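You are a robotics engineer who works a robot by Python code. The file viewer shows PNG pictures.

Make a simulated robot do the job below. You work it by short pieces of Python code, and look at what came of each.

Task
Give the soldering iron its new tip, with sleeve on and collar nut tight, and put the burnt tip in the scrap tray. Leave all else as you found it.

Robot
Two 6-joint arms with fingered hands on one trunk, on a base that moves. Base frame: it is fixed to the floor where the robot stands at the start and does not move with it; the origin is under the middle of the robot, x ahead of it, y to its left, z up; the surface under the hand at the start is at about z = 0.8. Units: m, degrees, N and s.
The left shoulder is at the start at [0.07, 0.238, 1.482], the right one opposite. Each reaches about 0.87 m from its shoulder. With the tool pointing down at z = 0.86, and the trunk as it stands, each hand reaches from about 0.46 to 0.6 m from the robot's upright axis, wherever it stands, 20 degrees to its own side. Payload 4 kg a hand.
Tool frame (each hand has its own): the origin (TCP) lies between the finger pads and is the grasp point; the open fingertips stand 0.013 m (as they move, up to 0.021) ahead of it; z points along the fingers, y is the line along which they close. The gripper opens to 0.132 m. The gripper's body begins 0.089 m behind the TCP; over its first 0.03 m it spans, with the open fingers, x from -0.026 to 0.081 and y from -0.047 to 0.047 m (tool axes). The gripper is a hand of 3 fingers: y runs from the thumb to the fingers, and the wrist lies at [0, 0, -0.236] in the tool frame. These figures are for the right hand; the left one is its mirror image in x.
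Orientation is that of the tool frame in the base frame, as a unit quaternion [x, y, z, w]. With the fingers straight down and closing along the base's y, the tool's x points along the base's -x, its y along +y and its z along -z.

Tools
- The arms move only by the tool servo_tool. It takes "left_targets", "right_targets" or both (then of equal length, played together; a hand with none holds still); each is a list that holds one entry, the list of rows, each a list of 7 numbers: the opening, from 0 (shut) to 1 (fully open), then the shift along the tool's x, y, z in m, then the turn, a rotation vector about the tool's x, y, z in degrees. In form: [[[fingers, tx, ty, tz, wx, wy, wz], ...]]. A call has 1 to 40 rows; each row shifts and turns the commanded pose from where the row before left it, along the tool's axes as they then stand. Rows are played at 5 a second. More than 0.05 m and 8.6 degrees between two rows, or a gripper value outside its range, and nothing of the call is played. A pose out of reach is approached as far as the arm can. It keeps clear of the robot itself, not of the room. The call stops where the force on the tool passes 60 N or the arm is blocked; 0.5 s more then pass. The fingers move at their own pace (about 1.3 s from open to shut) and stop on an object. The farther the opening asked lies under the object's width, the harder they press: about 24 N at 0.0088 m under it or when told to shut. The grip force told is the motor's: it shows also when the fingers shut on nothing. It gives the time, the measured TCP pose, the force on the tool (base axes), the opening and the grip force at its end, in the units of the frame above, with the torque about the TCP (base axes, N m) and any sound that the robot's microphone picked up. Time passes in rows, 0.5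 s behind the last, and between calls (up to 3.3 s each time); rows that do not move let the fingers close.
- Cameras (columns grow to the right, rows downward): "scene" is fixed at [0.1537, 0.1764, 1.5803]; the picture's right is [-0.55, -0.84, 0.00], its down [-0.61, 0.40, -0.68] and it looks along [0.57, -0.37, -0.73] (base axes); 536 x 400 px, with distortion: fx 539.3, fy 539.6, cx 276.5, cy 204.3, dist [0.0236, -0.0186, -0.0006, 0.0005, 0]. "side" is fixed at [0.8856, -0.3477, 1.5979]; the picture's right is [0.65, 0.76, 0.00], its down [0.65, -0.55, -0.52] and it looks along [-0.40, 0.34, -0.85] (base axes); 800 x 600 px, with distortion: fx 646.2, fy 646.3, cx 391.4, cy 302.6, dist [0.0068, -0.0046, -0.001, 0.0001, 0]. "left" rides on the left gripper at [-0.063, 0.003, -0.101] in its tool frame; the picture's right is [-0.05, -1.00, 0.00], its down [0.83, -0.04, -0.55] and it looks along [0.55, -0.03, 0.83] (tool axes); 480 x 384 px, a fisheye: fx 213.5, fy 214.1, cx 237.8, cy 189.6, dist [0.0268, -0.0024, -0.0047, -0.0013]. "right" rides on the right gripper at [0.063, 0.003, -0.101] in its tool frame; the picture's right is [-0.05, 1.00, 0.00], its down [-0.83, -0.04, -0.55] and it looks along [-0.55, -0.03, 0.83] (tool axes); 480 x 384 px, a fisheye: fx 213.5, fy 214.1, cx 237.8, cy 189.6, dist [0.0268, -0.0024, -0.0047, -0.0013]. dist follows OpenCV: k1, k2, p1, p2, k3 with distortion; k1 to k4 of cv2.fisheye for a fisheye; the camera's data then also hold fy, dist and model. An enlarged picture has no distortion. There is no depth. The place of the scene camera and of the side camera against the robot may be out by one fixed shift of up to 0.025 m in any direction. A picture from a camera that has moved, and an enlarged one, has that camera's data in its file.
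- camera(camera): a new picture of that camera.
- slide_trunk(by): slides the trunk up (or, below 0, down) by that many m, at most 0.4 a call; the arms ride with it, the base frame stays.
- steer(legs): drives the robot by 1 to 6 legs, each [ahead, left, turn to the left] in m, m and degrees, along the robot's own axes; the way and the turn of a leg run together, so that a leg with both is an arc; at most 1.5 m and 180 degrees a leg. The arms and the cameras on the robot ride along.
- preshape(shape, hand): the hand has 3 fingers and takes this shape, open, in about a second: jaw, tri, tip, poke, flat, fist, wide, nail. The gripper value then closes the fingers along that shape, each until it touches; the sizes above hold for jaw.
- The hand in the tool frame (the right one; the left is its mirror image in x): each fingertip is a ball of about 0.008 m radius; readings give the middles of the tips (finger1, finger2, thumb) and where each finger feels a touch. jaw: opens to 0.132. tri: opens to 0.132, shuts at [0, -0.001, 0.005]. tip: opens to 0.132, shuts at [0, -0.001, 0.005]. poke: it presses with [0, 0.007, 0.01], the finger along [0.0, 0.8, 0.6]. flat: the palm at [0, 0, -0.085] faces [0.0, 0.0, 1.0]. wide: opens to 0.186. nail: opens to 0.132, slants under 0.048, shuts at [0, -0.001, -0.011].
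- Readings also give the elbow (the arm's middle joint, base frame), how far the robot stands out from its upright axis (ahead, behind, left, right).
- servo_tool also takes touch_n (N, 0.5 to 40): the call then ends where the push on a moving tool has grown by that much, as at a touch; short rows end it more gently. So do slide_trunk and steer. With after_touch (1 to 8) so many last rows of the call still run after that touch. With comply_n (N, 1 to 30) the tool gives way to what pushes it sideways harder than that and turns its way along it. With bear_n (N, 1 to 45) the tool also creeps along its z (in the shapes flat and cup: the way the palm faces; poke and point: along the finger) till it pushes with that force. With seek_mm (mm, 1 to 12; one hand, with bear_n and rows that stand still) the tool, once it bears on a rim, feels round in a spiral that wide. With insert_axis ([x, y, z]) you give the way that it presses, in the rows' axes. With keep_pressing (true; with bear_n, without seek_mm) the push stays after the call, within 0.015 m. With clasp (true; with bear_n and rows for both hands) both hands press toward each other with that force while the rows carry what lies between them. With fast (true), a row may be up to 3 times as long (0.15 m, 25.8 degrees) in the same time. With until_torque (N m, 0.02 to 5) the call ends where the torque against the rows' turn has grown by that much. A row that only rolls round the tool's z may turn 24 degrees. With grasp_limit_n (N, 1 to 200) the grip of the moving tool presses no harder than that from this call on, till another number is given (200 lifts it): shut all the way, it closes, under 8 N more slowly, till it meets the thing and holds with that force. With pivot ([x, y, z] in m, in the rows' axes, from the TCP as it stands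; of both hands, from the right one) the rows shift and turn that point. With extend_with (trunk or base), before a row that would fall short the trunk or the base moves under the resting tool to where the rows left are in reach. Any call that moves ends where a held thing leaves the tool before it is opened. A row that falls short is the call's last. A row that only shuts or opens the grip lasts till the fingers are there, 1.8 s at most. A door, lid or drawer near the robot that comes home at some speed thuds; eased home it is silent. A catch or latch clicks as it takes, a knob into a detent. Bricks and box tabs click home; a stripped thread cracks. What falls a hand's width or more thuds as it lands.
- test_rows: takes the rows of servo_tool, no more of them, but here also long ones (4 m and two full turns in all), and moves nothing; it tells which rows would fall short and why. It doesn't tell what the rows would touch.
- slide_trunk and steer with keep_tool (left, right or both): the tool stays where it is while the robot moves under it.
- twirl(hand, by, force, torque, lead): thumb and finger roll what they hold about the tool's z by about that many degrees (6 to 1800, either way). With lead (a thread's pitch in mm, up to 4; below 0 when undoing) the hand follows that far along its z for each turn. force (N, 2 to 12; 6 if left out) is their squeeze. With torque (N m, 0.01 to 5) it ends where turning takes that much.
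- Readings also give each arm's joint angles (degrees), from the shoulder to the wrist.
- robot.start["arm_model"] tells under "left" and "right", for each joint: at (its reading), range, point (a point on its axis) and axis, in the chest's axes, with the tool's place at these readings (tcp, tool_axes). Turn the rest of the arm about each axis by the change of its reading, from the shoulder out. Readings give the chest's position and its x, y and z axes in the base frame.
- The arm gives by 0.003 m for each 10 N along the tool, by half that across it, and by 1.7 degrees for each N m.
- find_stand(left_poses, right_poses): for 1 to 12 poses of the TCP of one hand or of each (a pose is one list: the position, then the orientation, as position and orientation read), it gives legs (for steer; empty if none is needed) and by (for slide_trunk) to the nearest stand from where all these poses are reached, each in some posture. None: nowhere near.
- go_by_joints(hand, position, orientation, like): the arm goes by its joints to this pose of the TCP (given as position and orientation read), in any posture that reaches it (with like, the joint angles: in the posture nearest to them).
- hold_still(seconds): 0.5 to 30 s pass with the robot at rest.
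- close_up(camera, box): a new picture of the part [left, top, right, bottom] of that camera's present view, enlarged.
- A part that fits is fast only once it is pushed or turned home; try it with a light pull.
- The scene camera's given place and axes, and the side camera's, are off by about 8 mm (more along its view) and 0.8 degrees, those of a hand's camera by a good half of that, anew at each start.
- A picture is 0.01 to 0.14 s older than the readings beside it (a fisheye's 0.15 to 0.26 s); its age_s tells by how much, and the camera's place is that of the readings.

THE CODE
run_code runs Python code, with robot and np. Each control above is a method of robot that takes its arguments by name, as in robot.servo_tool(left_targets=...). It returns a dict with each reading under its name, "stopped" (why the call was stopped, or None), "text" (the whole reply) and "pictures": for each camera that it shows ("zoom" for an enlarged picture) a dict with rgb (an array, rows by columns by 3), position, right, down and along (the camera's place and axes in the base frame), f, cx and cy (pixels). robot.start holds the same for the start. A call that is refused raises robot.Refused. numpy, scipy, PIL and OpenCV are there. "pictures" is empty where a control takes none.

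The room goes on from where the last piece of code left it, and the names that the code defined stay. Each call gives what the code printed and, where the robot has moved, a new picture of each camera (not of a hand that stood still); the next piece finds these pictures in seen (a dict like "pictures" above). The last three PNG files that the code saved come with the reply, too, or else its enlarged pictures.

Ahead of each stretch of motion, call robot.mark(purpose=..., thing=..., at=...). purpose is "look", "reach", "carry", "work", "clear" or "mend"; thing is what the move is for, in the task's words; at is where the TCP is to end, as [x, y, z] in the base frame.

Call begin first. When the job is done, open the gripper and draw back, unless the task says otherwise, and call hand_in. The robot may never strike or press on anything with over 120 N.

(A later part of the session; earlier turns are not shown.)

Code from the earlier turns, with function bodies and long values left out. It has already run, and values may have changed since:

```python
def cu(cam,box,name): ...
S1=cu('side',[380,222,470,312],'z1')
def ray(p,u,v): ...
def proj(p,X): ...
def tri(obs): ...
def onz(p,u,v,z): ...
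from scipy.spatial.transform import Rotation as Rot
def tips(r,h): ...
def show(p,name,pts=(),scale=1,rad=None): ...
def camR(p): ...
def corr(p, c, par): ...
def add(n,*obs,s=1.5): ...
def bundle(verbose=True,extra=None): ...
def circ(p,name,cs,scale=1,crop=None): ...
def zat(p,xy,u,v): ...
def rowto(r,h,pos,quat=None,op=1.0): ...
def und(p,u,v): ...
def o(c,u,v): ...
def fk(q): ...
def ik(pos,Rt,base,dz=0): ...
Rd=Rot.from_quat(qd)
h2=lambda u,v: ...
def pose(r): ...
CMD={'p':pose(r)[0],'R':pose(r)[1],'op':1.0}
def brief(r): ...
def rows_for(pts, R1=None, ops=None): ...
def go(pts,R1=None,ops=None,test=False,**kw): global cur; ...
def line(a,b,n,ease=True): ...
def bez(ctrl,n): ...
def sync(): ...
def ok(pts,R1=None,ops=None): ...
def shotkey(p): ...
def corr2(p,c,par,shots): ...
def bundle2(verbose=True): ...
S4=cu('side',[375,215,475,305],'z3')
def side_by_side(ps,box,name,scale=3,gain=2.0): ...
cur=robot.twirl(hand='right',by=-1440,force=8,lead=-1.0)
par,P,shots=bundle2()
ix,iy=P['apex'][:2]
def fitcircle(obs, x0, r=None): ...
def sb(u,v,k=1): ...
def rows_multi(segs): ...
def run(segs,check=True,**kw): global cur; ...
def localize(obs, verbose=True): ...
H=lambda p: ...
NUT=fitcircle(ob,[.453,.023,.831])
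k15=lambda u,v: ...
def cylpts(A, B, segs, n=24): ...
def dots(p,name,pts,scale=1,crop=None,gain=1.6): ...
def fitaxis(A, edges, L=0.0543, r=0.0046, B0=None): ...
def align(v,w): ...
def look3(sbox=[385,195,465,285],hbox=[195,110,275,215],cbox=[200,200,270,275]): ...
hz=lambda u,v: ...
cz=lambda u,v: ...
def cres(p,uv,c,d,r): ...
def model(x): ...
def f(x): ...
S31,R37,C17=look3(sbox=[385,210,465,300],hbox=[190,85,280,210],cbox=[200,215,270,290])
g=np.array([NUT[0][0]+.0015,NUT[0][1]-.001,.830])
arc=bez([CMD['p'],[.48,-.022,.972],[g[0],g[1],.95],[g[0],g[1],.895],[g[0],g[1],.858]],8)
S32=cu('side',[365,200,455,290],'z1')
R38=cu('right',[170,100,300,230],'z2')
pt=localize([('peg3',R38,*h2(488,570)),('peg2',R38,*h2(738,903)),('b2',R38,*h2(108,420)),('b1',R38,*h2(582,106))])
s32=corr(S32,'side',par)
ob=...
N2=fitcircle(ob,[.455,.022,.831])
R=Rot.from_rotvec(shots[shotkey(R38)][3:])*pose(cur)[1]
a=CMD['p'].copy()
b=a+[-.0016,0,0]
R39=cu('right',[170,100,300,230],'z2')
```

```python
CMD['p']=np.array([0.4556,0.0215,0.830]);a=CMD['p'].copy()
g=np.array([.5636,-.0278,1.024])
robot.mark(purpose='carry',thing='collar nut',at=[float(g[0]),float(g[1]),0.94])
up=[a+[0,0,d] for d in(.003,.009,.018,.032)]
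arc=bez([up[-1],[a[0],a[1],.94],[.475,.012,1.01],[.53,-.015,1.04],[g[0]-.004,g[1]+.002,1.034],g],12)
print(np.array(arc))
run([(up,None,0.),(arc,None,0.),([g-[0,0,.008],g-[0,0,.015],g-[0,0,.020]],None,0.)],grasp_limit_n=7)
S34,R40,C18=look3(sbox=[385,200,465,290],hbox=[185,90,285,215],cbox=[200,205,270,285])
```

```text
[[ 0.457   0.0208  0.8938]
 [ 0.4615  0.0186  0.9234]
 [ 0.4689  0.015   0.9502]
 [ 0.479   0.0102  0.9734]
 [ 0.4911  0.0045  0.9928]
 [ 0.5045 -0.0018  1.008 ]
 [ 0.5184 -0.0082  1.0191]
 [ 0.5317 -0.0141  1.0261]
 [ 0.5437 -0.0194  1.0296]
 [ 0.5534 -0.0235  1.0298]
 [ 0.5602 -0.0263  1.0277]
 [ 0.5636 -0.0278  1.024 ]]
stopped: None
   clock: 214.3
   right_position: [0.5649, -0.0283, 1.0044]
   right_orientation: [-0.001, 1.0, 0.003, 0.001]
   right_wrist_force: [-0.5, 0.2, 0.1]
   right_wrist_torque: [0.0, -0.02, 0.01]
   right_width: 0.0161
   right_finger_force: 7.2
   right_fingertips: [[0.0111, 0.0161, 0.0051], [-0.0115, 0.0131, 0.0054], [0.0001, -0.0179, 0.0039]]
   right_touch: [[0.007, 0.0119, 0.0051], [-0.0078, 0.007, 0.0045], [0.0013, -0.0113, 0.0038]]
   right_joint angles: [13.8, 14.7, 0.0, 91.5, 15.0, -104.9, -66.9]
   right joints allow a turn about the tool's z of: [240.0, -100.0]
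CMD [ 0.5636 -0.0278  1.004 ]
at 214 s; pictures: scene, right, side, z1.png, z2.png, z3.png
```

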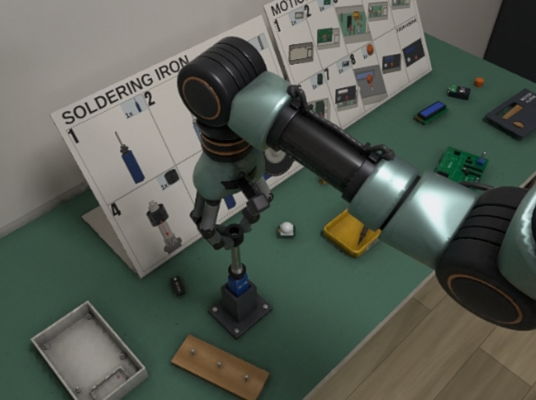

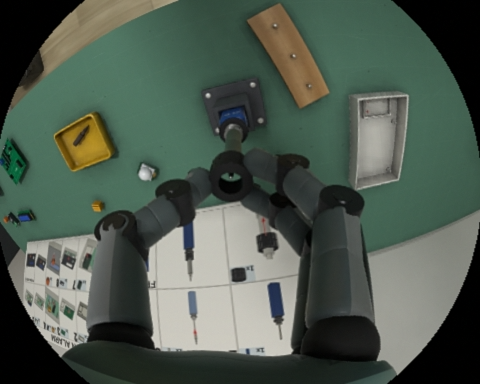

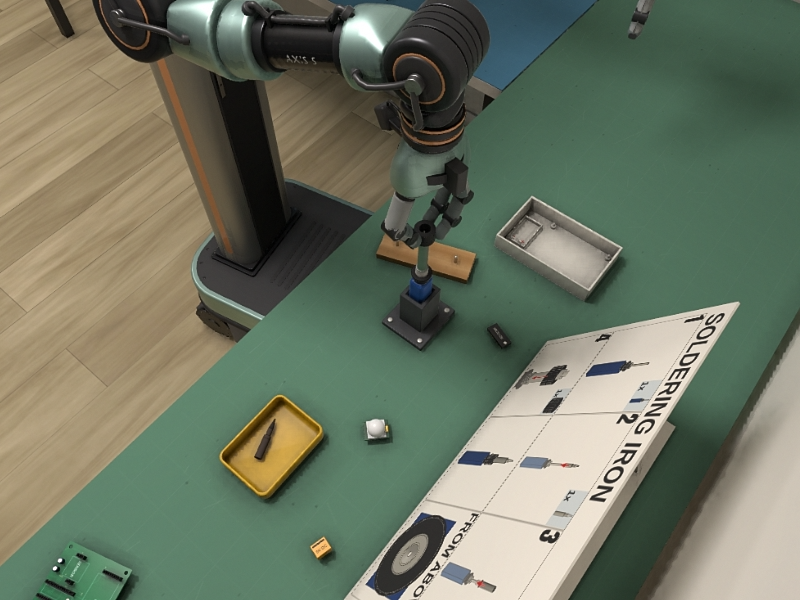

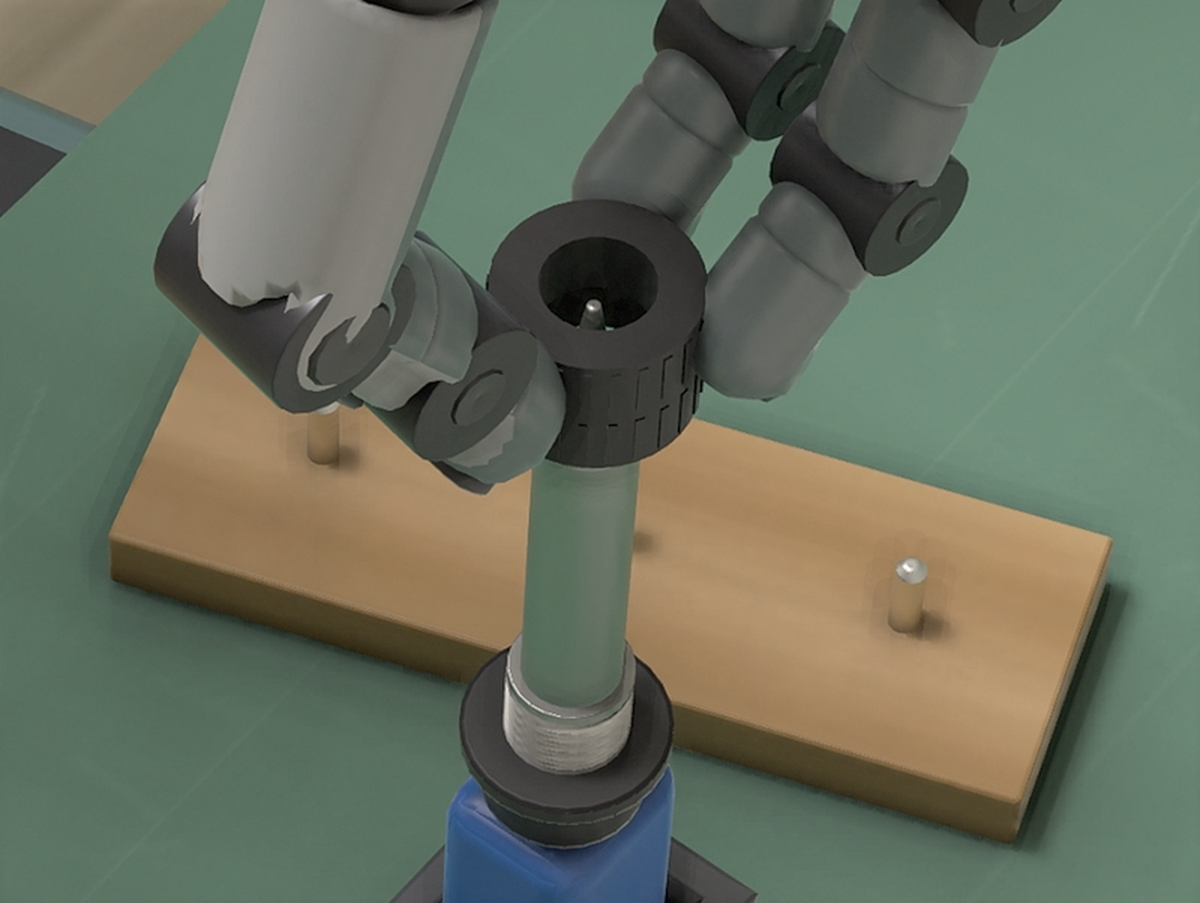

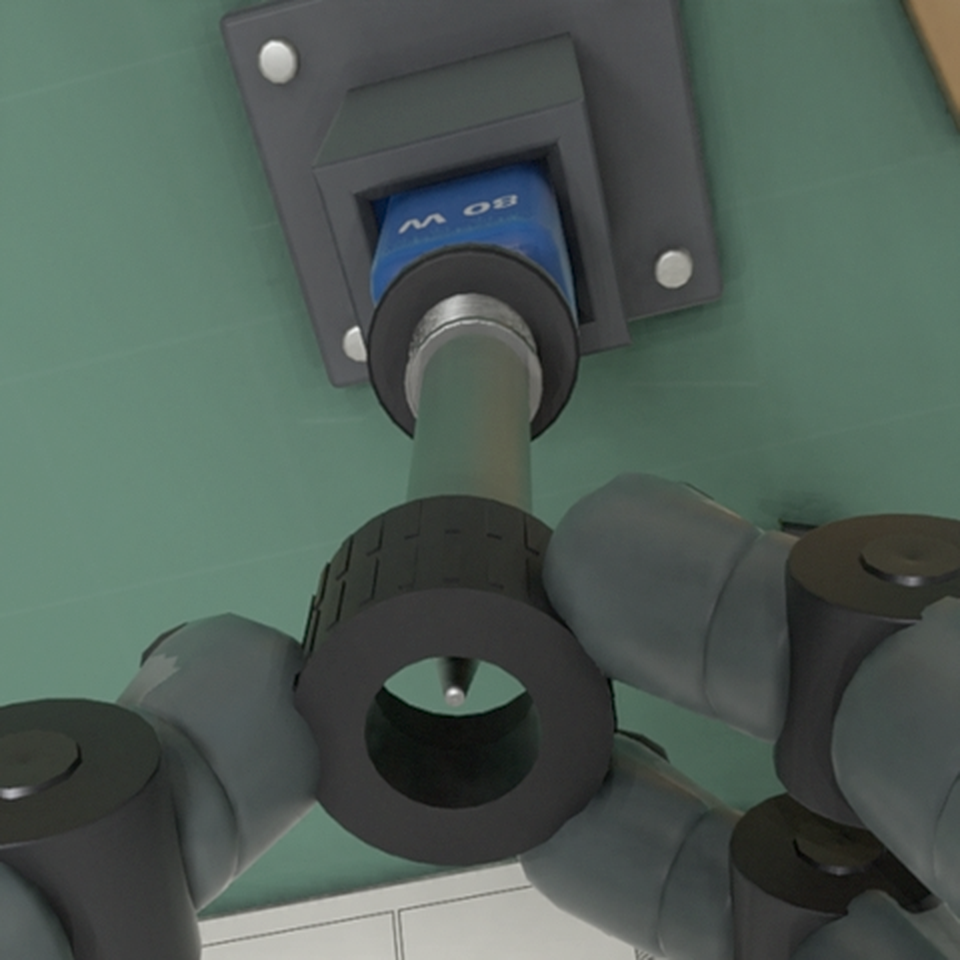

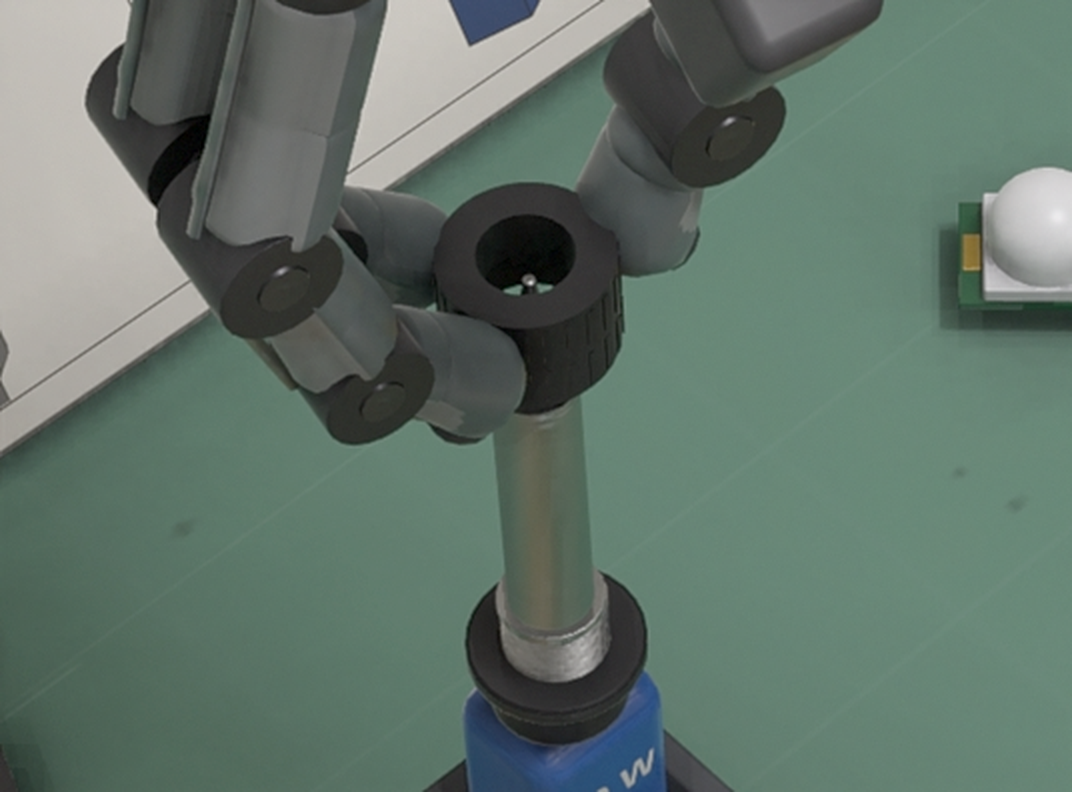

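```python
a=CMD['p'].copy();b=a+[-.0004,0,0]
robot.mark(purpose='work',thing='collar nut',at=[float(b[0]),float(b[1]),0.94])
zs=[.999,.993,.988,.985,.983,.981,.978,.973,.968,.963,.958,.953,.949,.946,.944,.942,.940,.938,.936]
run([([[b[0],b[1],z] for z in zs],None,0.)],touch_n=3)
if cur['stopped']: CMD['p'][2]=cur['right_position'][2]
S35=cu('side',[375,215,475,305],'z1');side_by_side([S4,S35],(295,150,465,490),'z1')
R41=cu('right',[170,80,300,230],'z2');dots(R41,'z2',[],2)
C19=cu('scene',[200,215,270,290],'z3');dots(C19,'z3',[],2)
```

```text
stopped: stopped in row 19 (right hand): the force on the tool changed by as much as was asked; the commanded pose now lies on the row's line, as far along as the tool got
   clock: 218.8
   right_position: [0.5651, -0.0278, 0.9394]
   right_orientation: [-0.001, 1.0, 0.003, 0.001]
   right_wrist_force: [0.7, -0.9, 1.2]
   right_wrist_torque: [0.01, 0.02, -0.02]
   right_width: 0.0152
   right_finger_force: 6.8
   right_fingertips: [[0.0117, 0.0148, 0.0053], [-0.0115, 0.0131, 0.0054], [0.0002, -0.0182, 0.0047]]
   right_touch: [[0.007, 0.0111, 0.0053], [-0.0069, 0.0082, 0.005], [0.0013, -0.0112, 0.0037]]
   right_joint angles: [12.8, 12.5, 0.0, 81.4, 12.4, -94.0, -69.2]
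   right joints allow a turn about the tool's z of: [240.0, -100.0]
   stopped in row 19 (right hand): the force on the tool changed by as much as was asked; the commanded pose now lies on the row's line, as far along as the tool got
CMD [ 0.5632 -0.0278  0.936 ]
at 219 s; pictures: scene, right, side, z1.png, z2.png, z3.png
```

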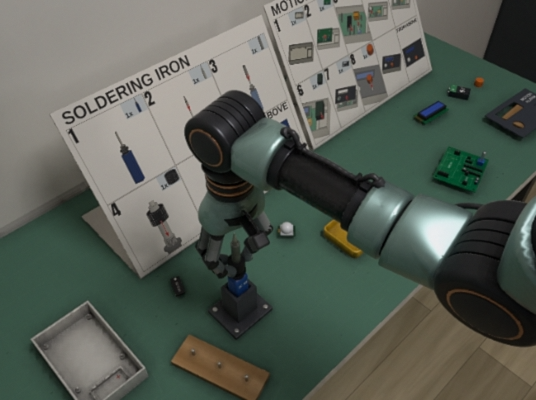

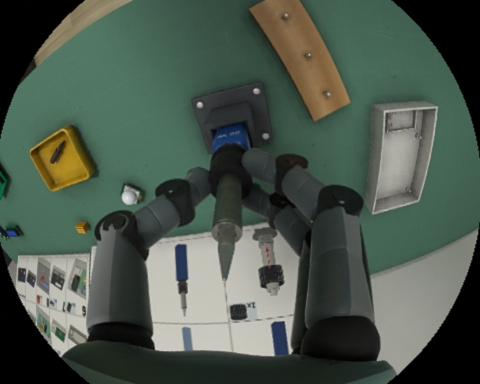

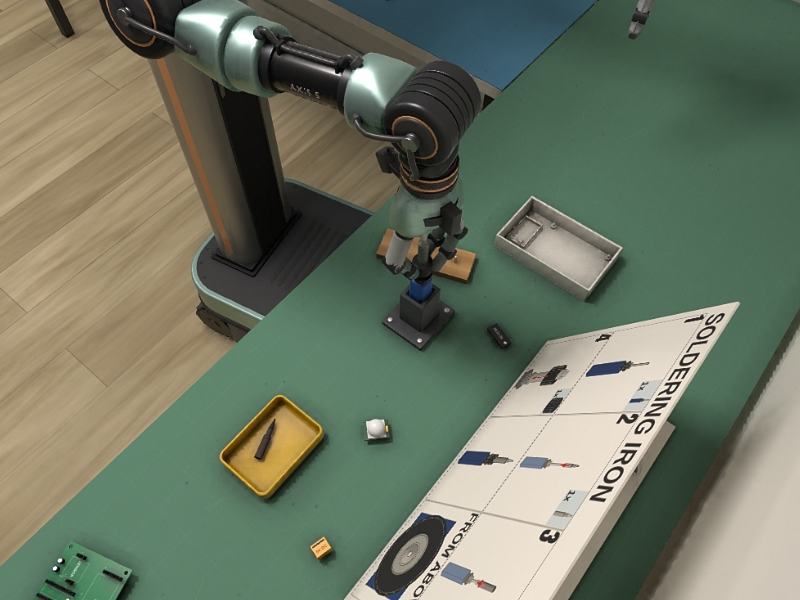

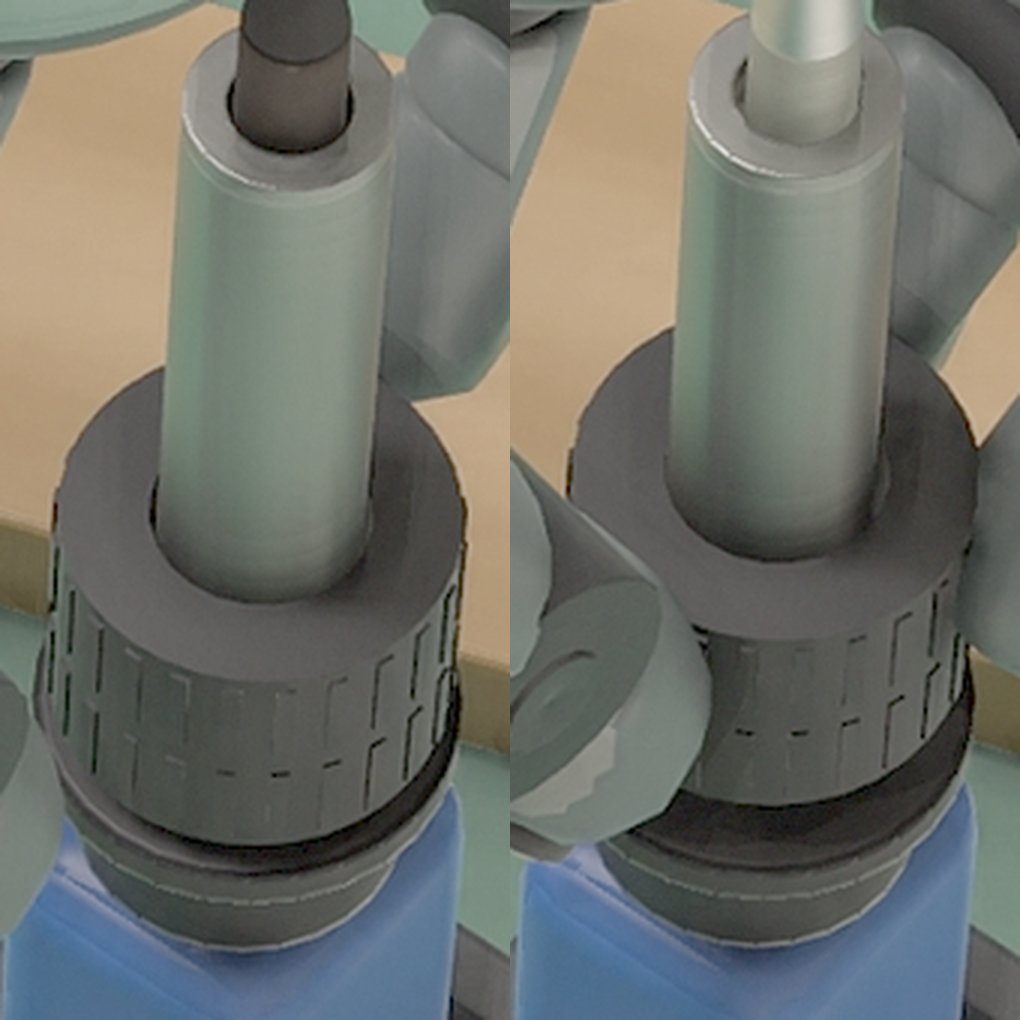

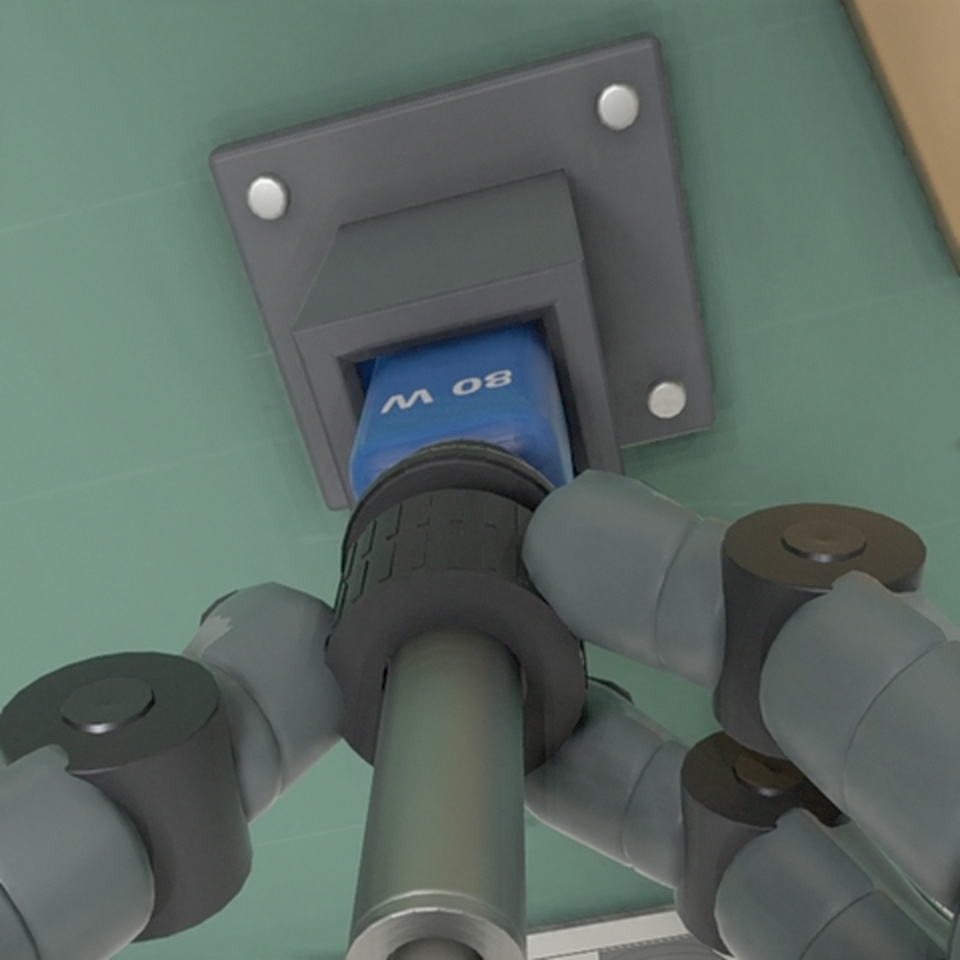

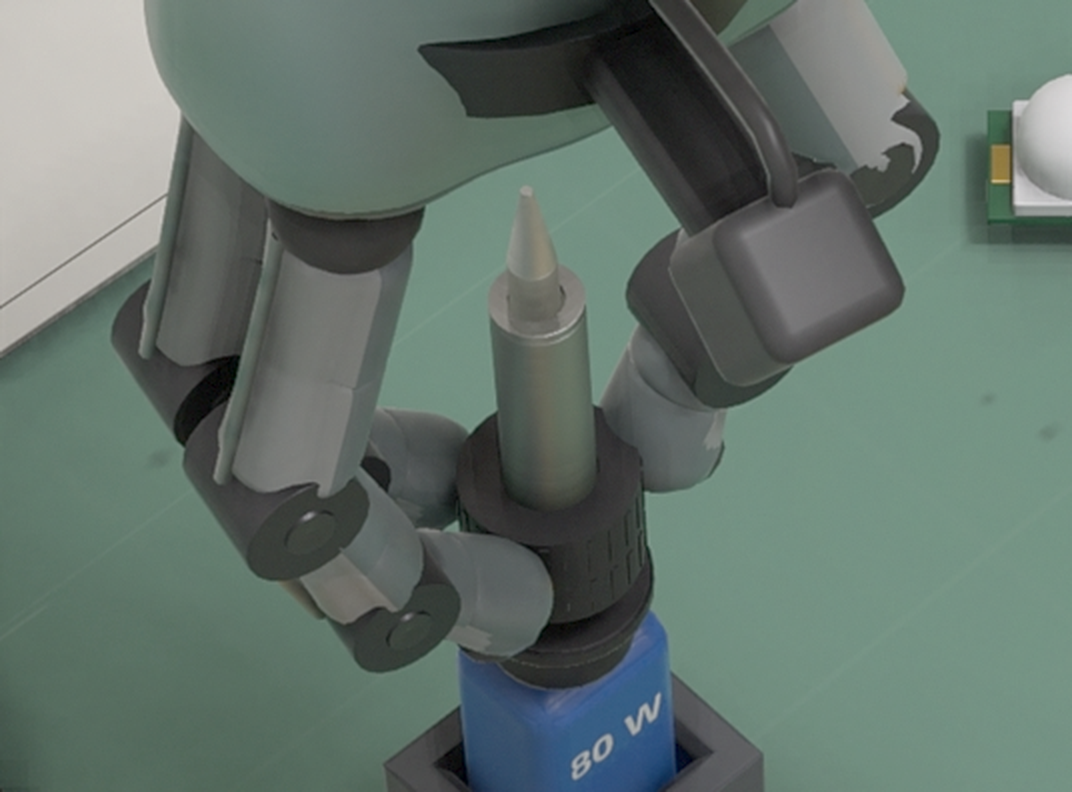

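```python
robot.mark(purpose='work',thing='collar nut',at=[float(ix),float(iy),0.935])
cur=robot.twirl(hand='right',by=720,force=8,lead=1.0,torque=0.15)
brief(cur)
S36=cu('side',[375,215,475,305],'z1');side_by_side([S4,S36],(295,150,465,490),'z1')
R42=cu('right',[170,80,300,230],'z2');dots(R42,'z2',[],2)
```

```text
stopped: None
   clock: 258.1
   right_position: [0.564, -0.0273, 0.9379]
   right_orientation: [1.0, 0.0, -0.001, 0.0]
   right_wrist_force: [0.4, 0.8, -0.5]
   right_mean force: [0.0, -0.29, -0.3]
   right_wrist_torque: [-0.02, 0.05, 0.0]
   right_width: 0.0206
   right_finger_force: 0.0
   right_fingertips: [[0.0117, 0.0148, 0.0053], [-0.0119, 0.0161, 0.005], [0.0002, -0.0207, 0.0031]]
   right_touch: [[0.0065, 0.0114, 0.0049], [-0.0069, 0.0097, 0.0044], [0.0011, -0.012, 0.0036]]
   right_joint angles: [12.8, 12.3, 0.0, 81.0, 12.0, -94.0, 110.7]
   fingers rolled: 720.0
   strokes: 5
at 258 s; pictures: scene, right, side, z1.png, z2.png
```

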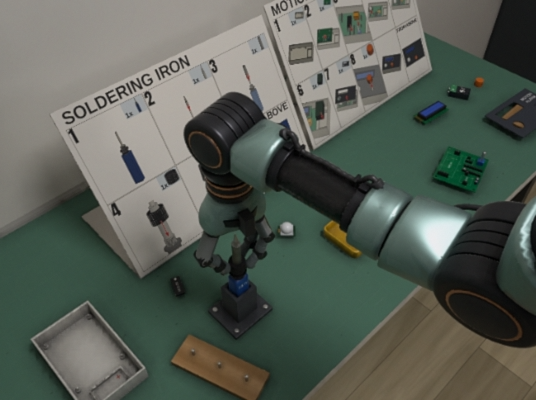

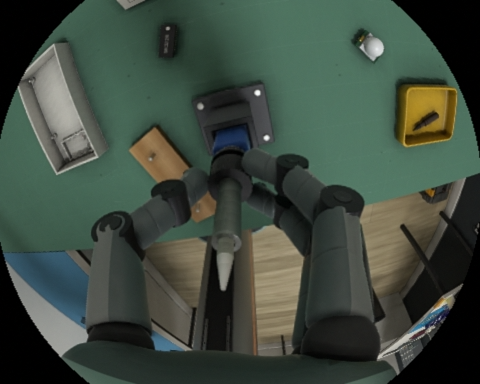

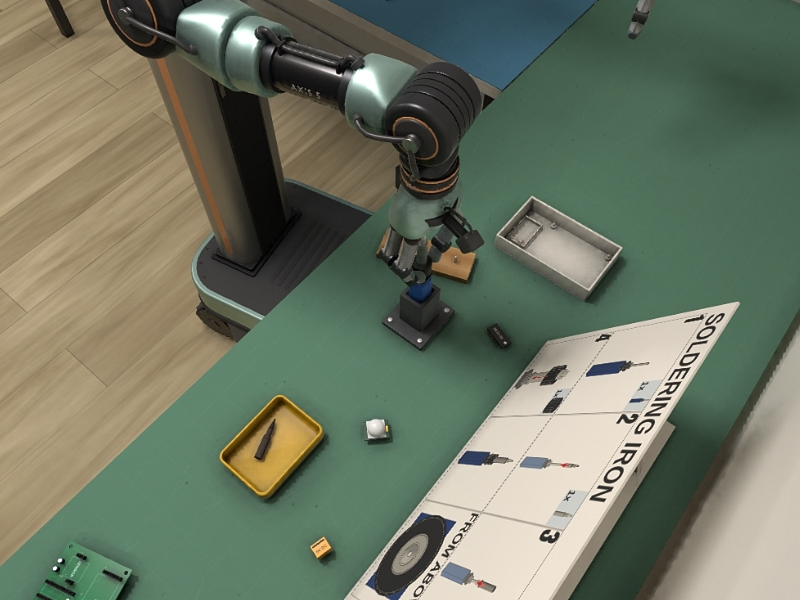

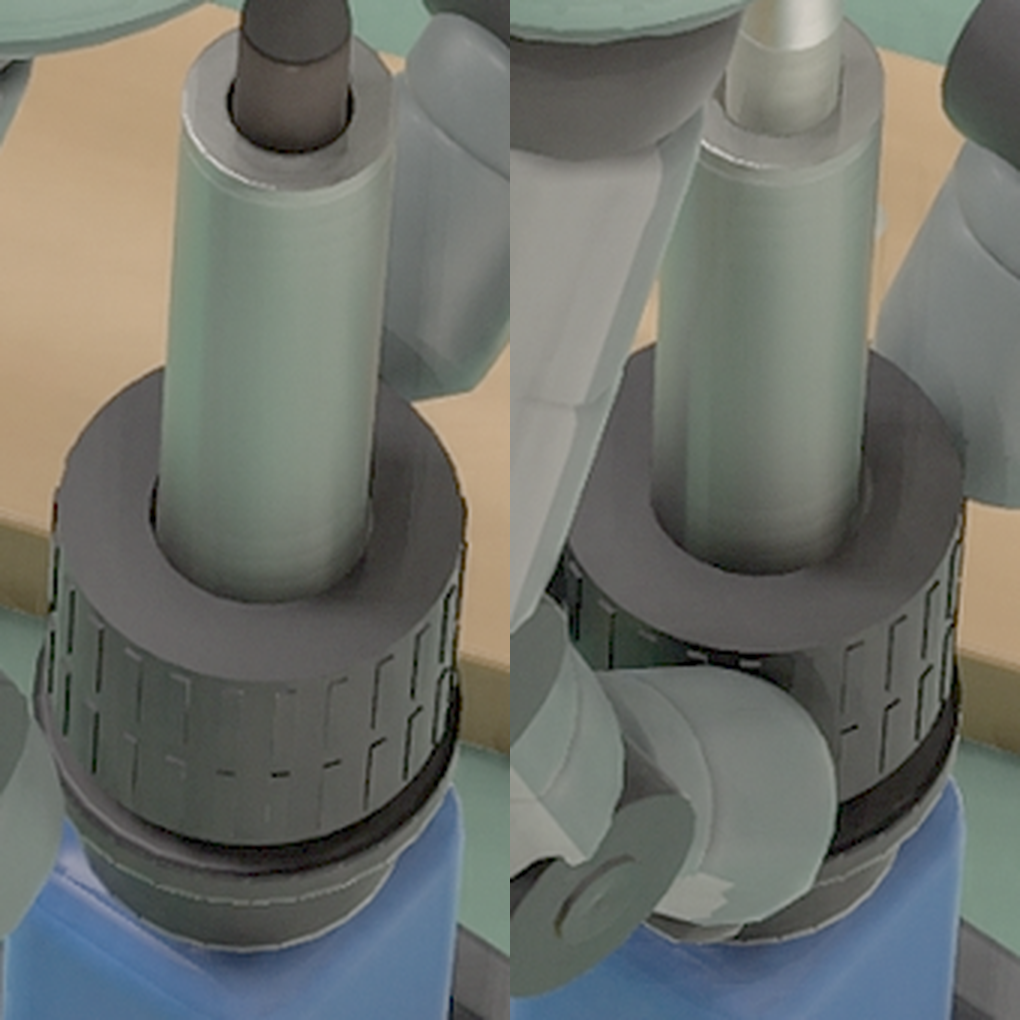

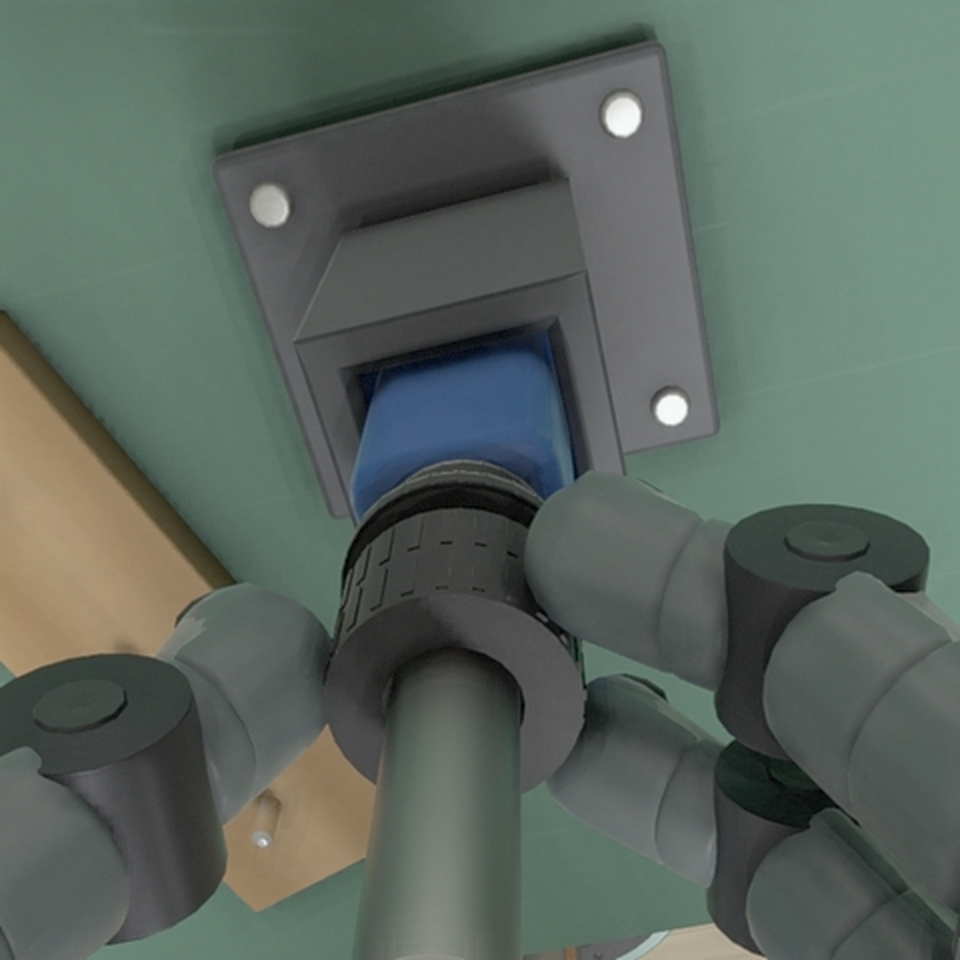

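```python
cur=robot.twirl(hand='right',by=1080,force=8,lead=1.0,torque=0.15)
brief(cur)
S37=cu('side',[375,215,475,305],'z1');side_by_side([S4,S37],(295,150,465,490),'z1')
R43=cu('right',[170,80,300,230],'z2');dots(R43,'z2',[],2)
C20=cu('scene',[200,215,270,290],'z3');dots(C20,'z3',[],2)
```

```text
stopped: the twist at the wrist rose to the torque asked for
   clock: 332.5
   right_position: [0.5669, -0.0233, 0.934]
   right_orientation: [0.681, 0.732, 0.001, -0.001]
   right_wrist_force: [-1.0, 0.0, -0.5]
   right_mean force: [-0.47, 0.66, 0.42]
   right_wrist_torque: [-0.03, 0.02, -0.01]
   right_width: 0.0182
   right_finger_force: 0.1
   right_fingertips: [[0.0118, 0.0062, 0.0027], [-0.0122, 0.0184, 0.0058], [-0.0006, -0.0212, 0.0032]]
   right_touch: [[0.0048, 0.0042, 0.0025], -, [-0.0012, -0.0126, 0.0034]]
   right_joint angles: [13.7, 11.6, 0.0, 79.4, 11.4, -93.1, 16.6]
   fingers rolled: 800.0
   strokes: 8
   stopped: the twist at the wrist rose to the torque asked for
at 336 s; pictures: scene, right, side, z1.png, z2.png, z3.png
```

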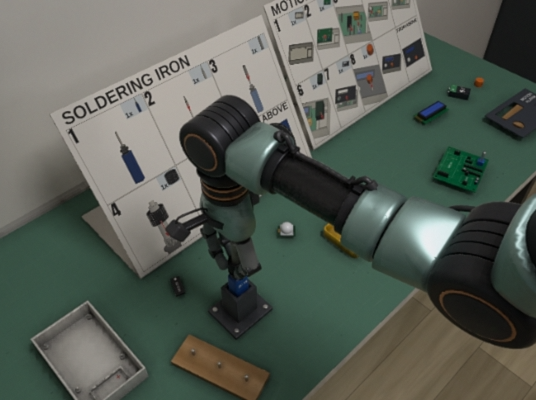

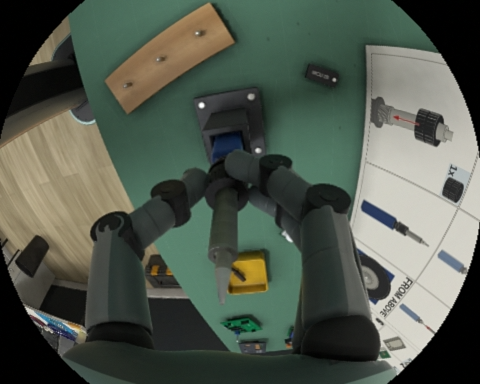

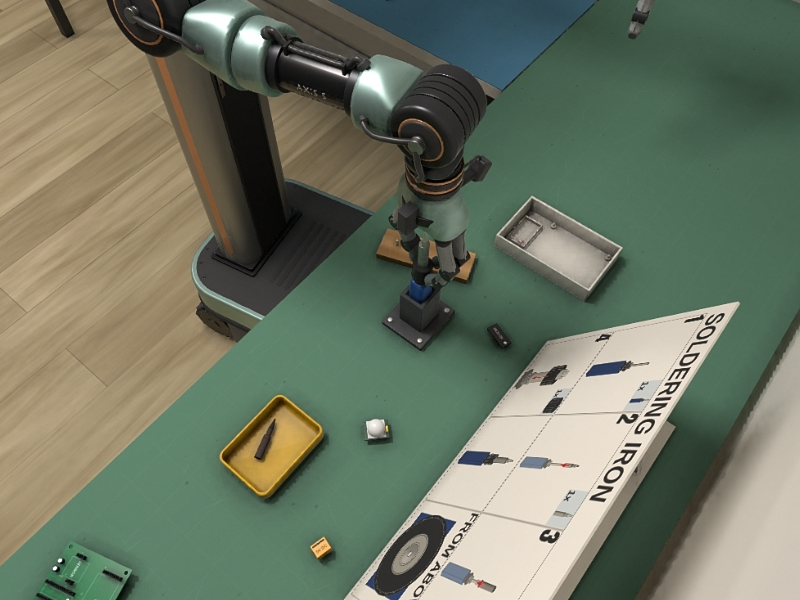

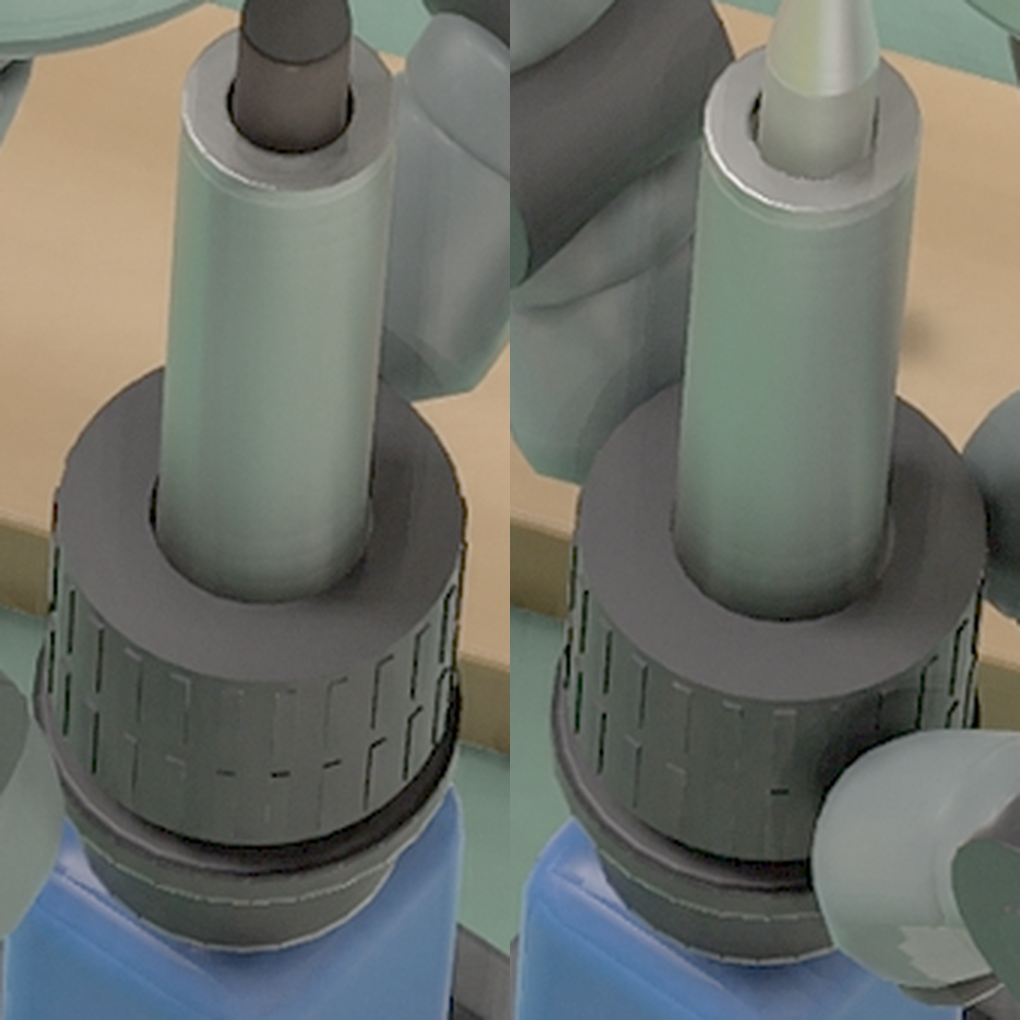

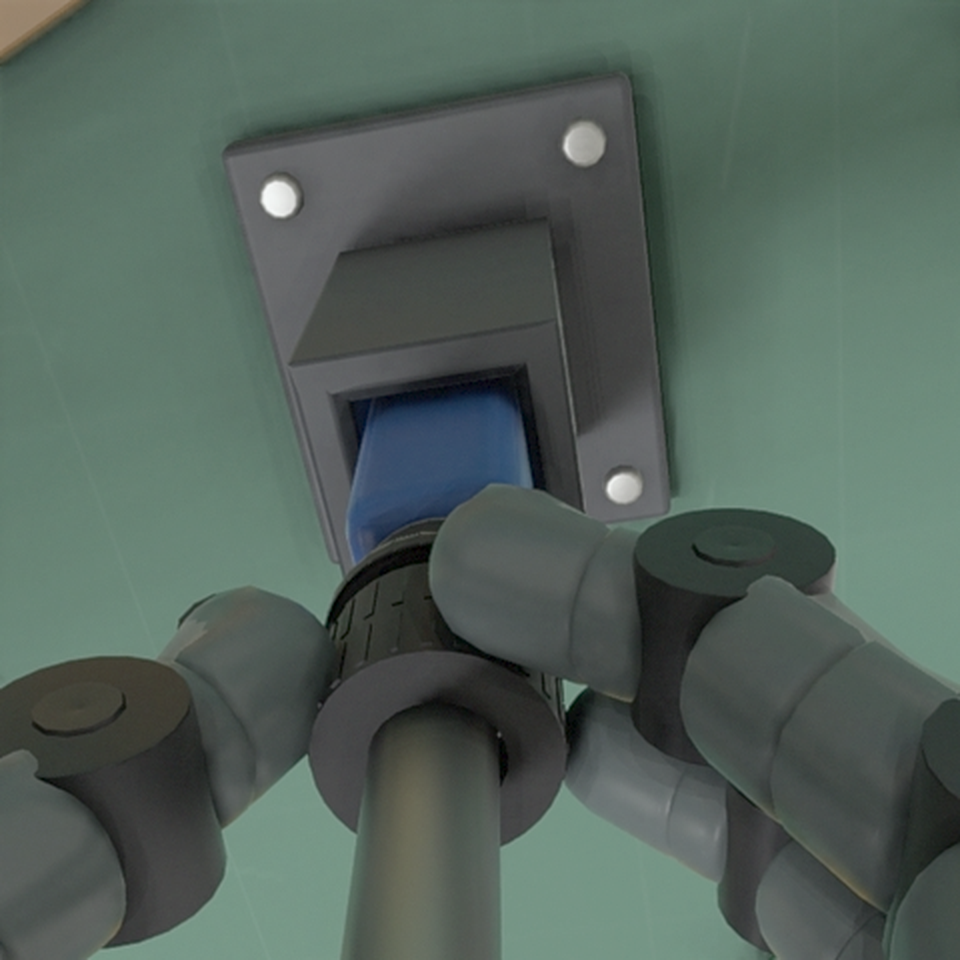

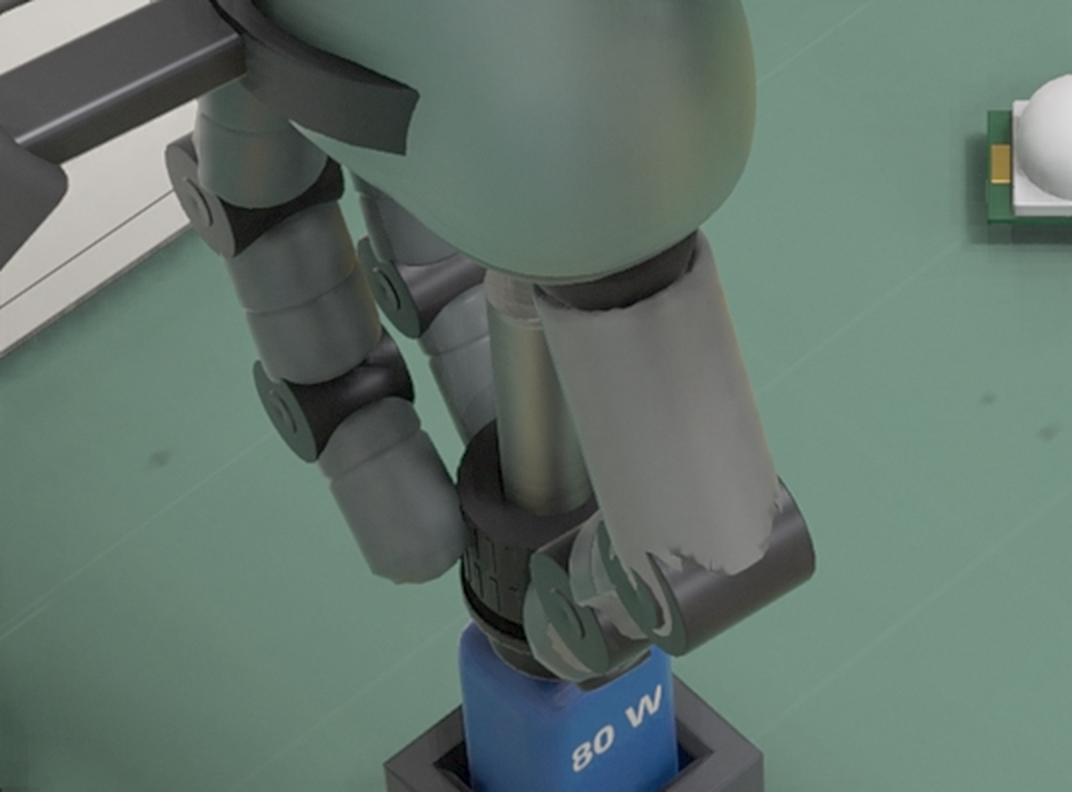

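```python
sync();a=CMD['p'].copy();b=np.array([ix+.0005,iy+.001,a[2]+.001])
robot.mark(purpose='clear',thing='collar nut',at=list(map(float,b)))
run([([a+(b-a)*.2,a+(b-a)*.7,b],None,.3)])
S38=cu('side',[380,222,470,312],'z1');side_by_side([S1,S38],(295,100,465,440),'z1')
R44=cu('right',[170,80,300,230],'z2');dots(R44,'z2',[],2)
```

```text
stopped: None
   clock: 338.1
   right_position: [0.563, -0.0257, 0.9367]
   right_orientation: [0.681, 0.732, 0.001, -0.001]
   right_wrist_force: [-0.3, -0.4, -0.5]
   right_wrist_torque: [0.03, -0.02, -0.02]
   right_width: 0.0402
   right_finger_force: 0.0
   right_fingertips: [[0.0114, 0.0286, 0.0047], [-0.0126, 0.0278, 0.0054], [0.0001, -0.028, 0.004]]
   right_joint angles: [12.9, 12.1, 0.0, 80.6, 12.0, -93.4, 16.7]
   right joints allow a turn about the tool's z of: [150.0, -180.0]
CMD [ 0.564  -0.0275  0.935 ]
at 338 s; pictures: scene, right, side, z1.png, z2.png
```

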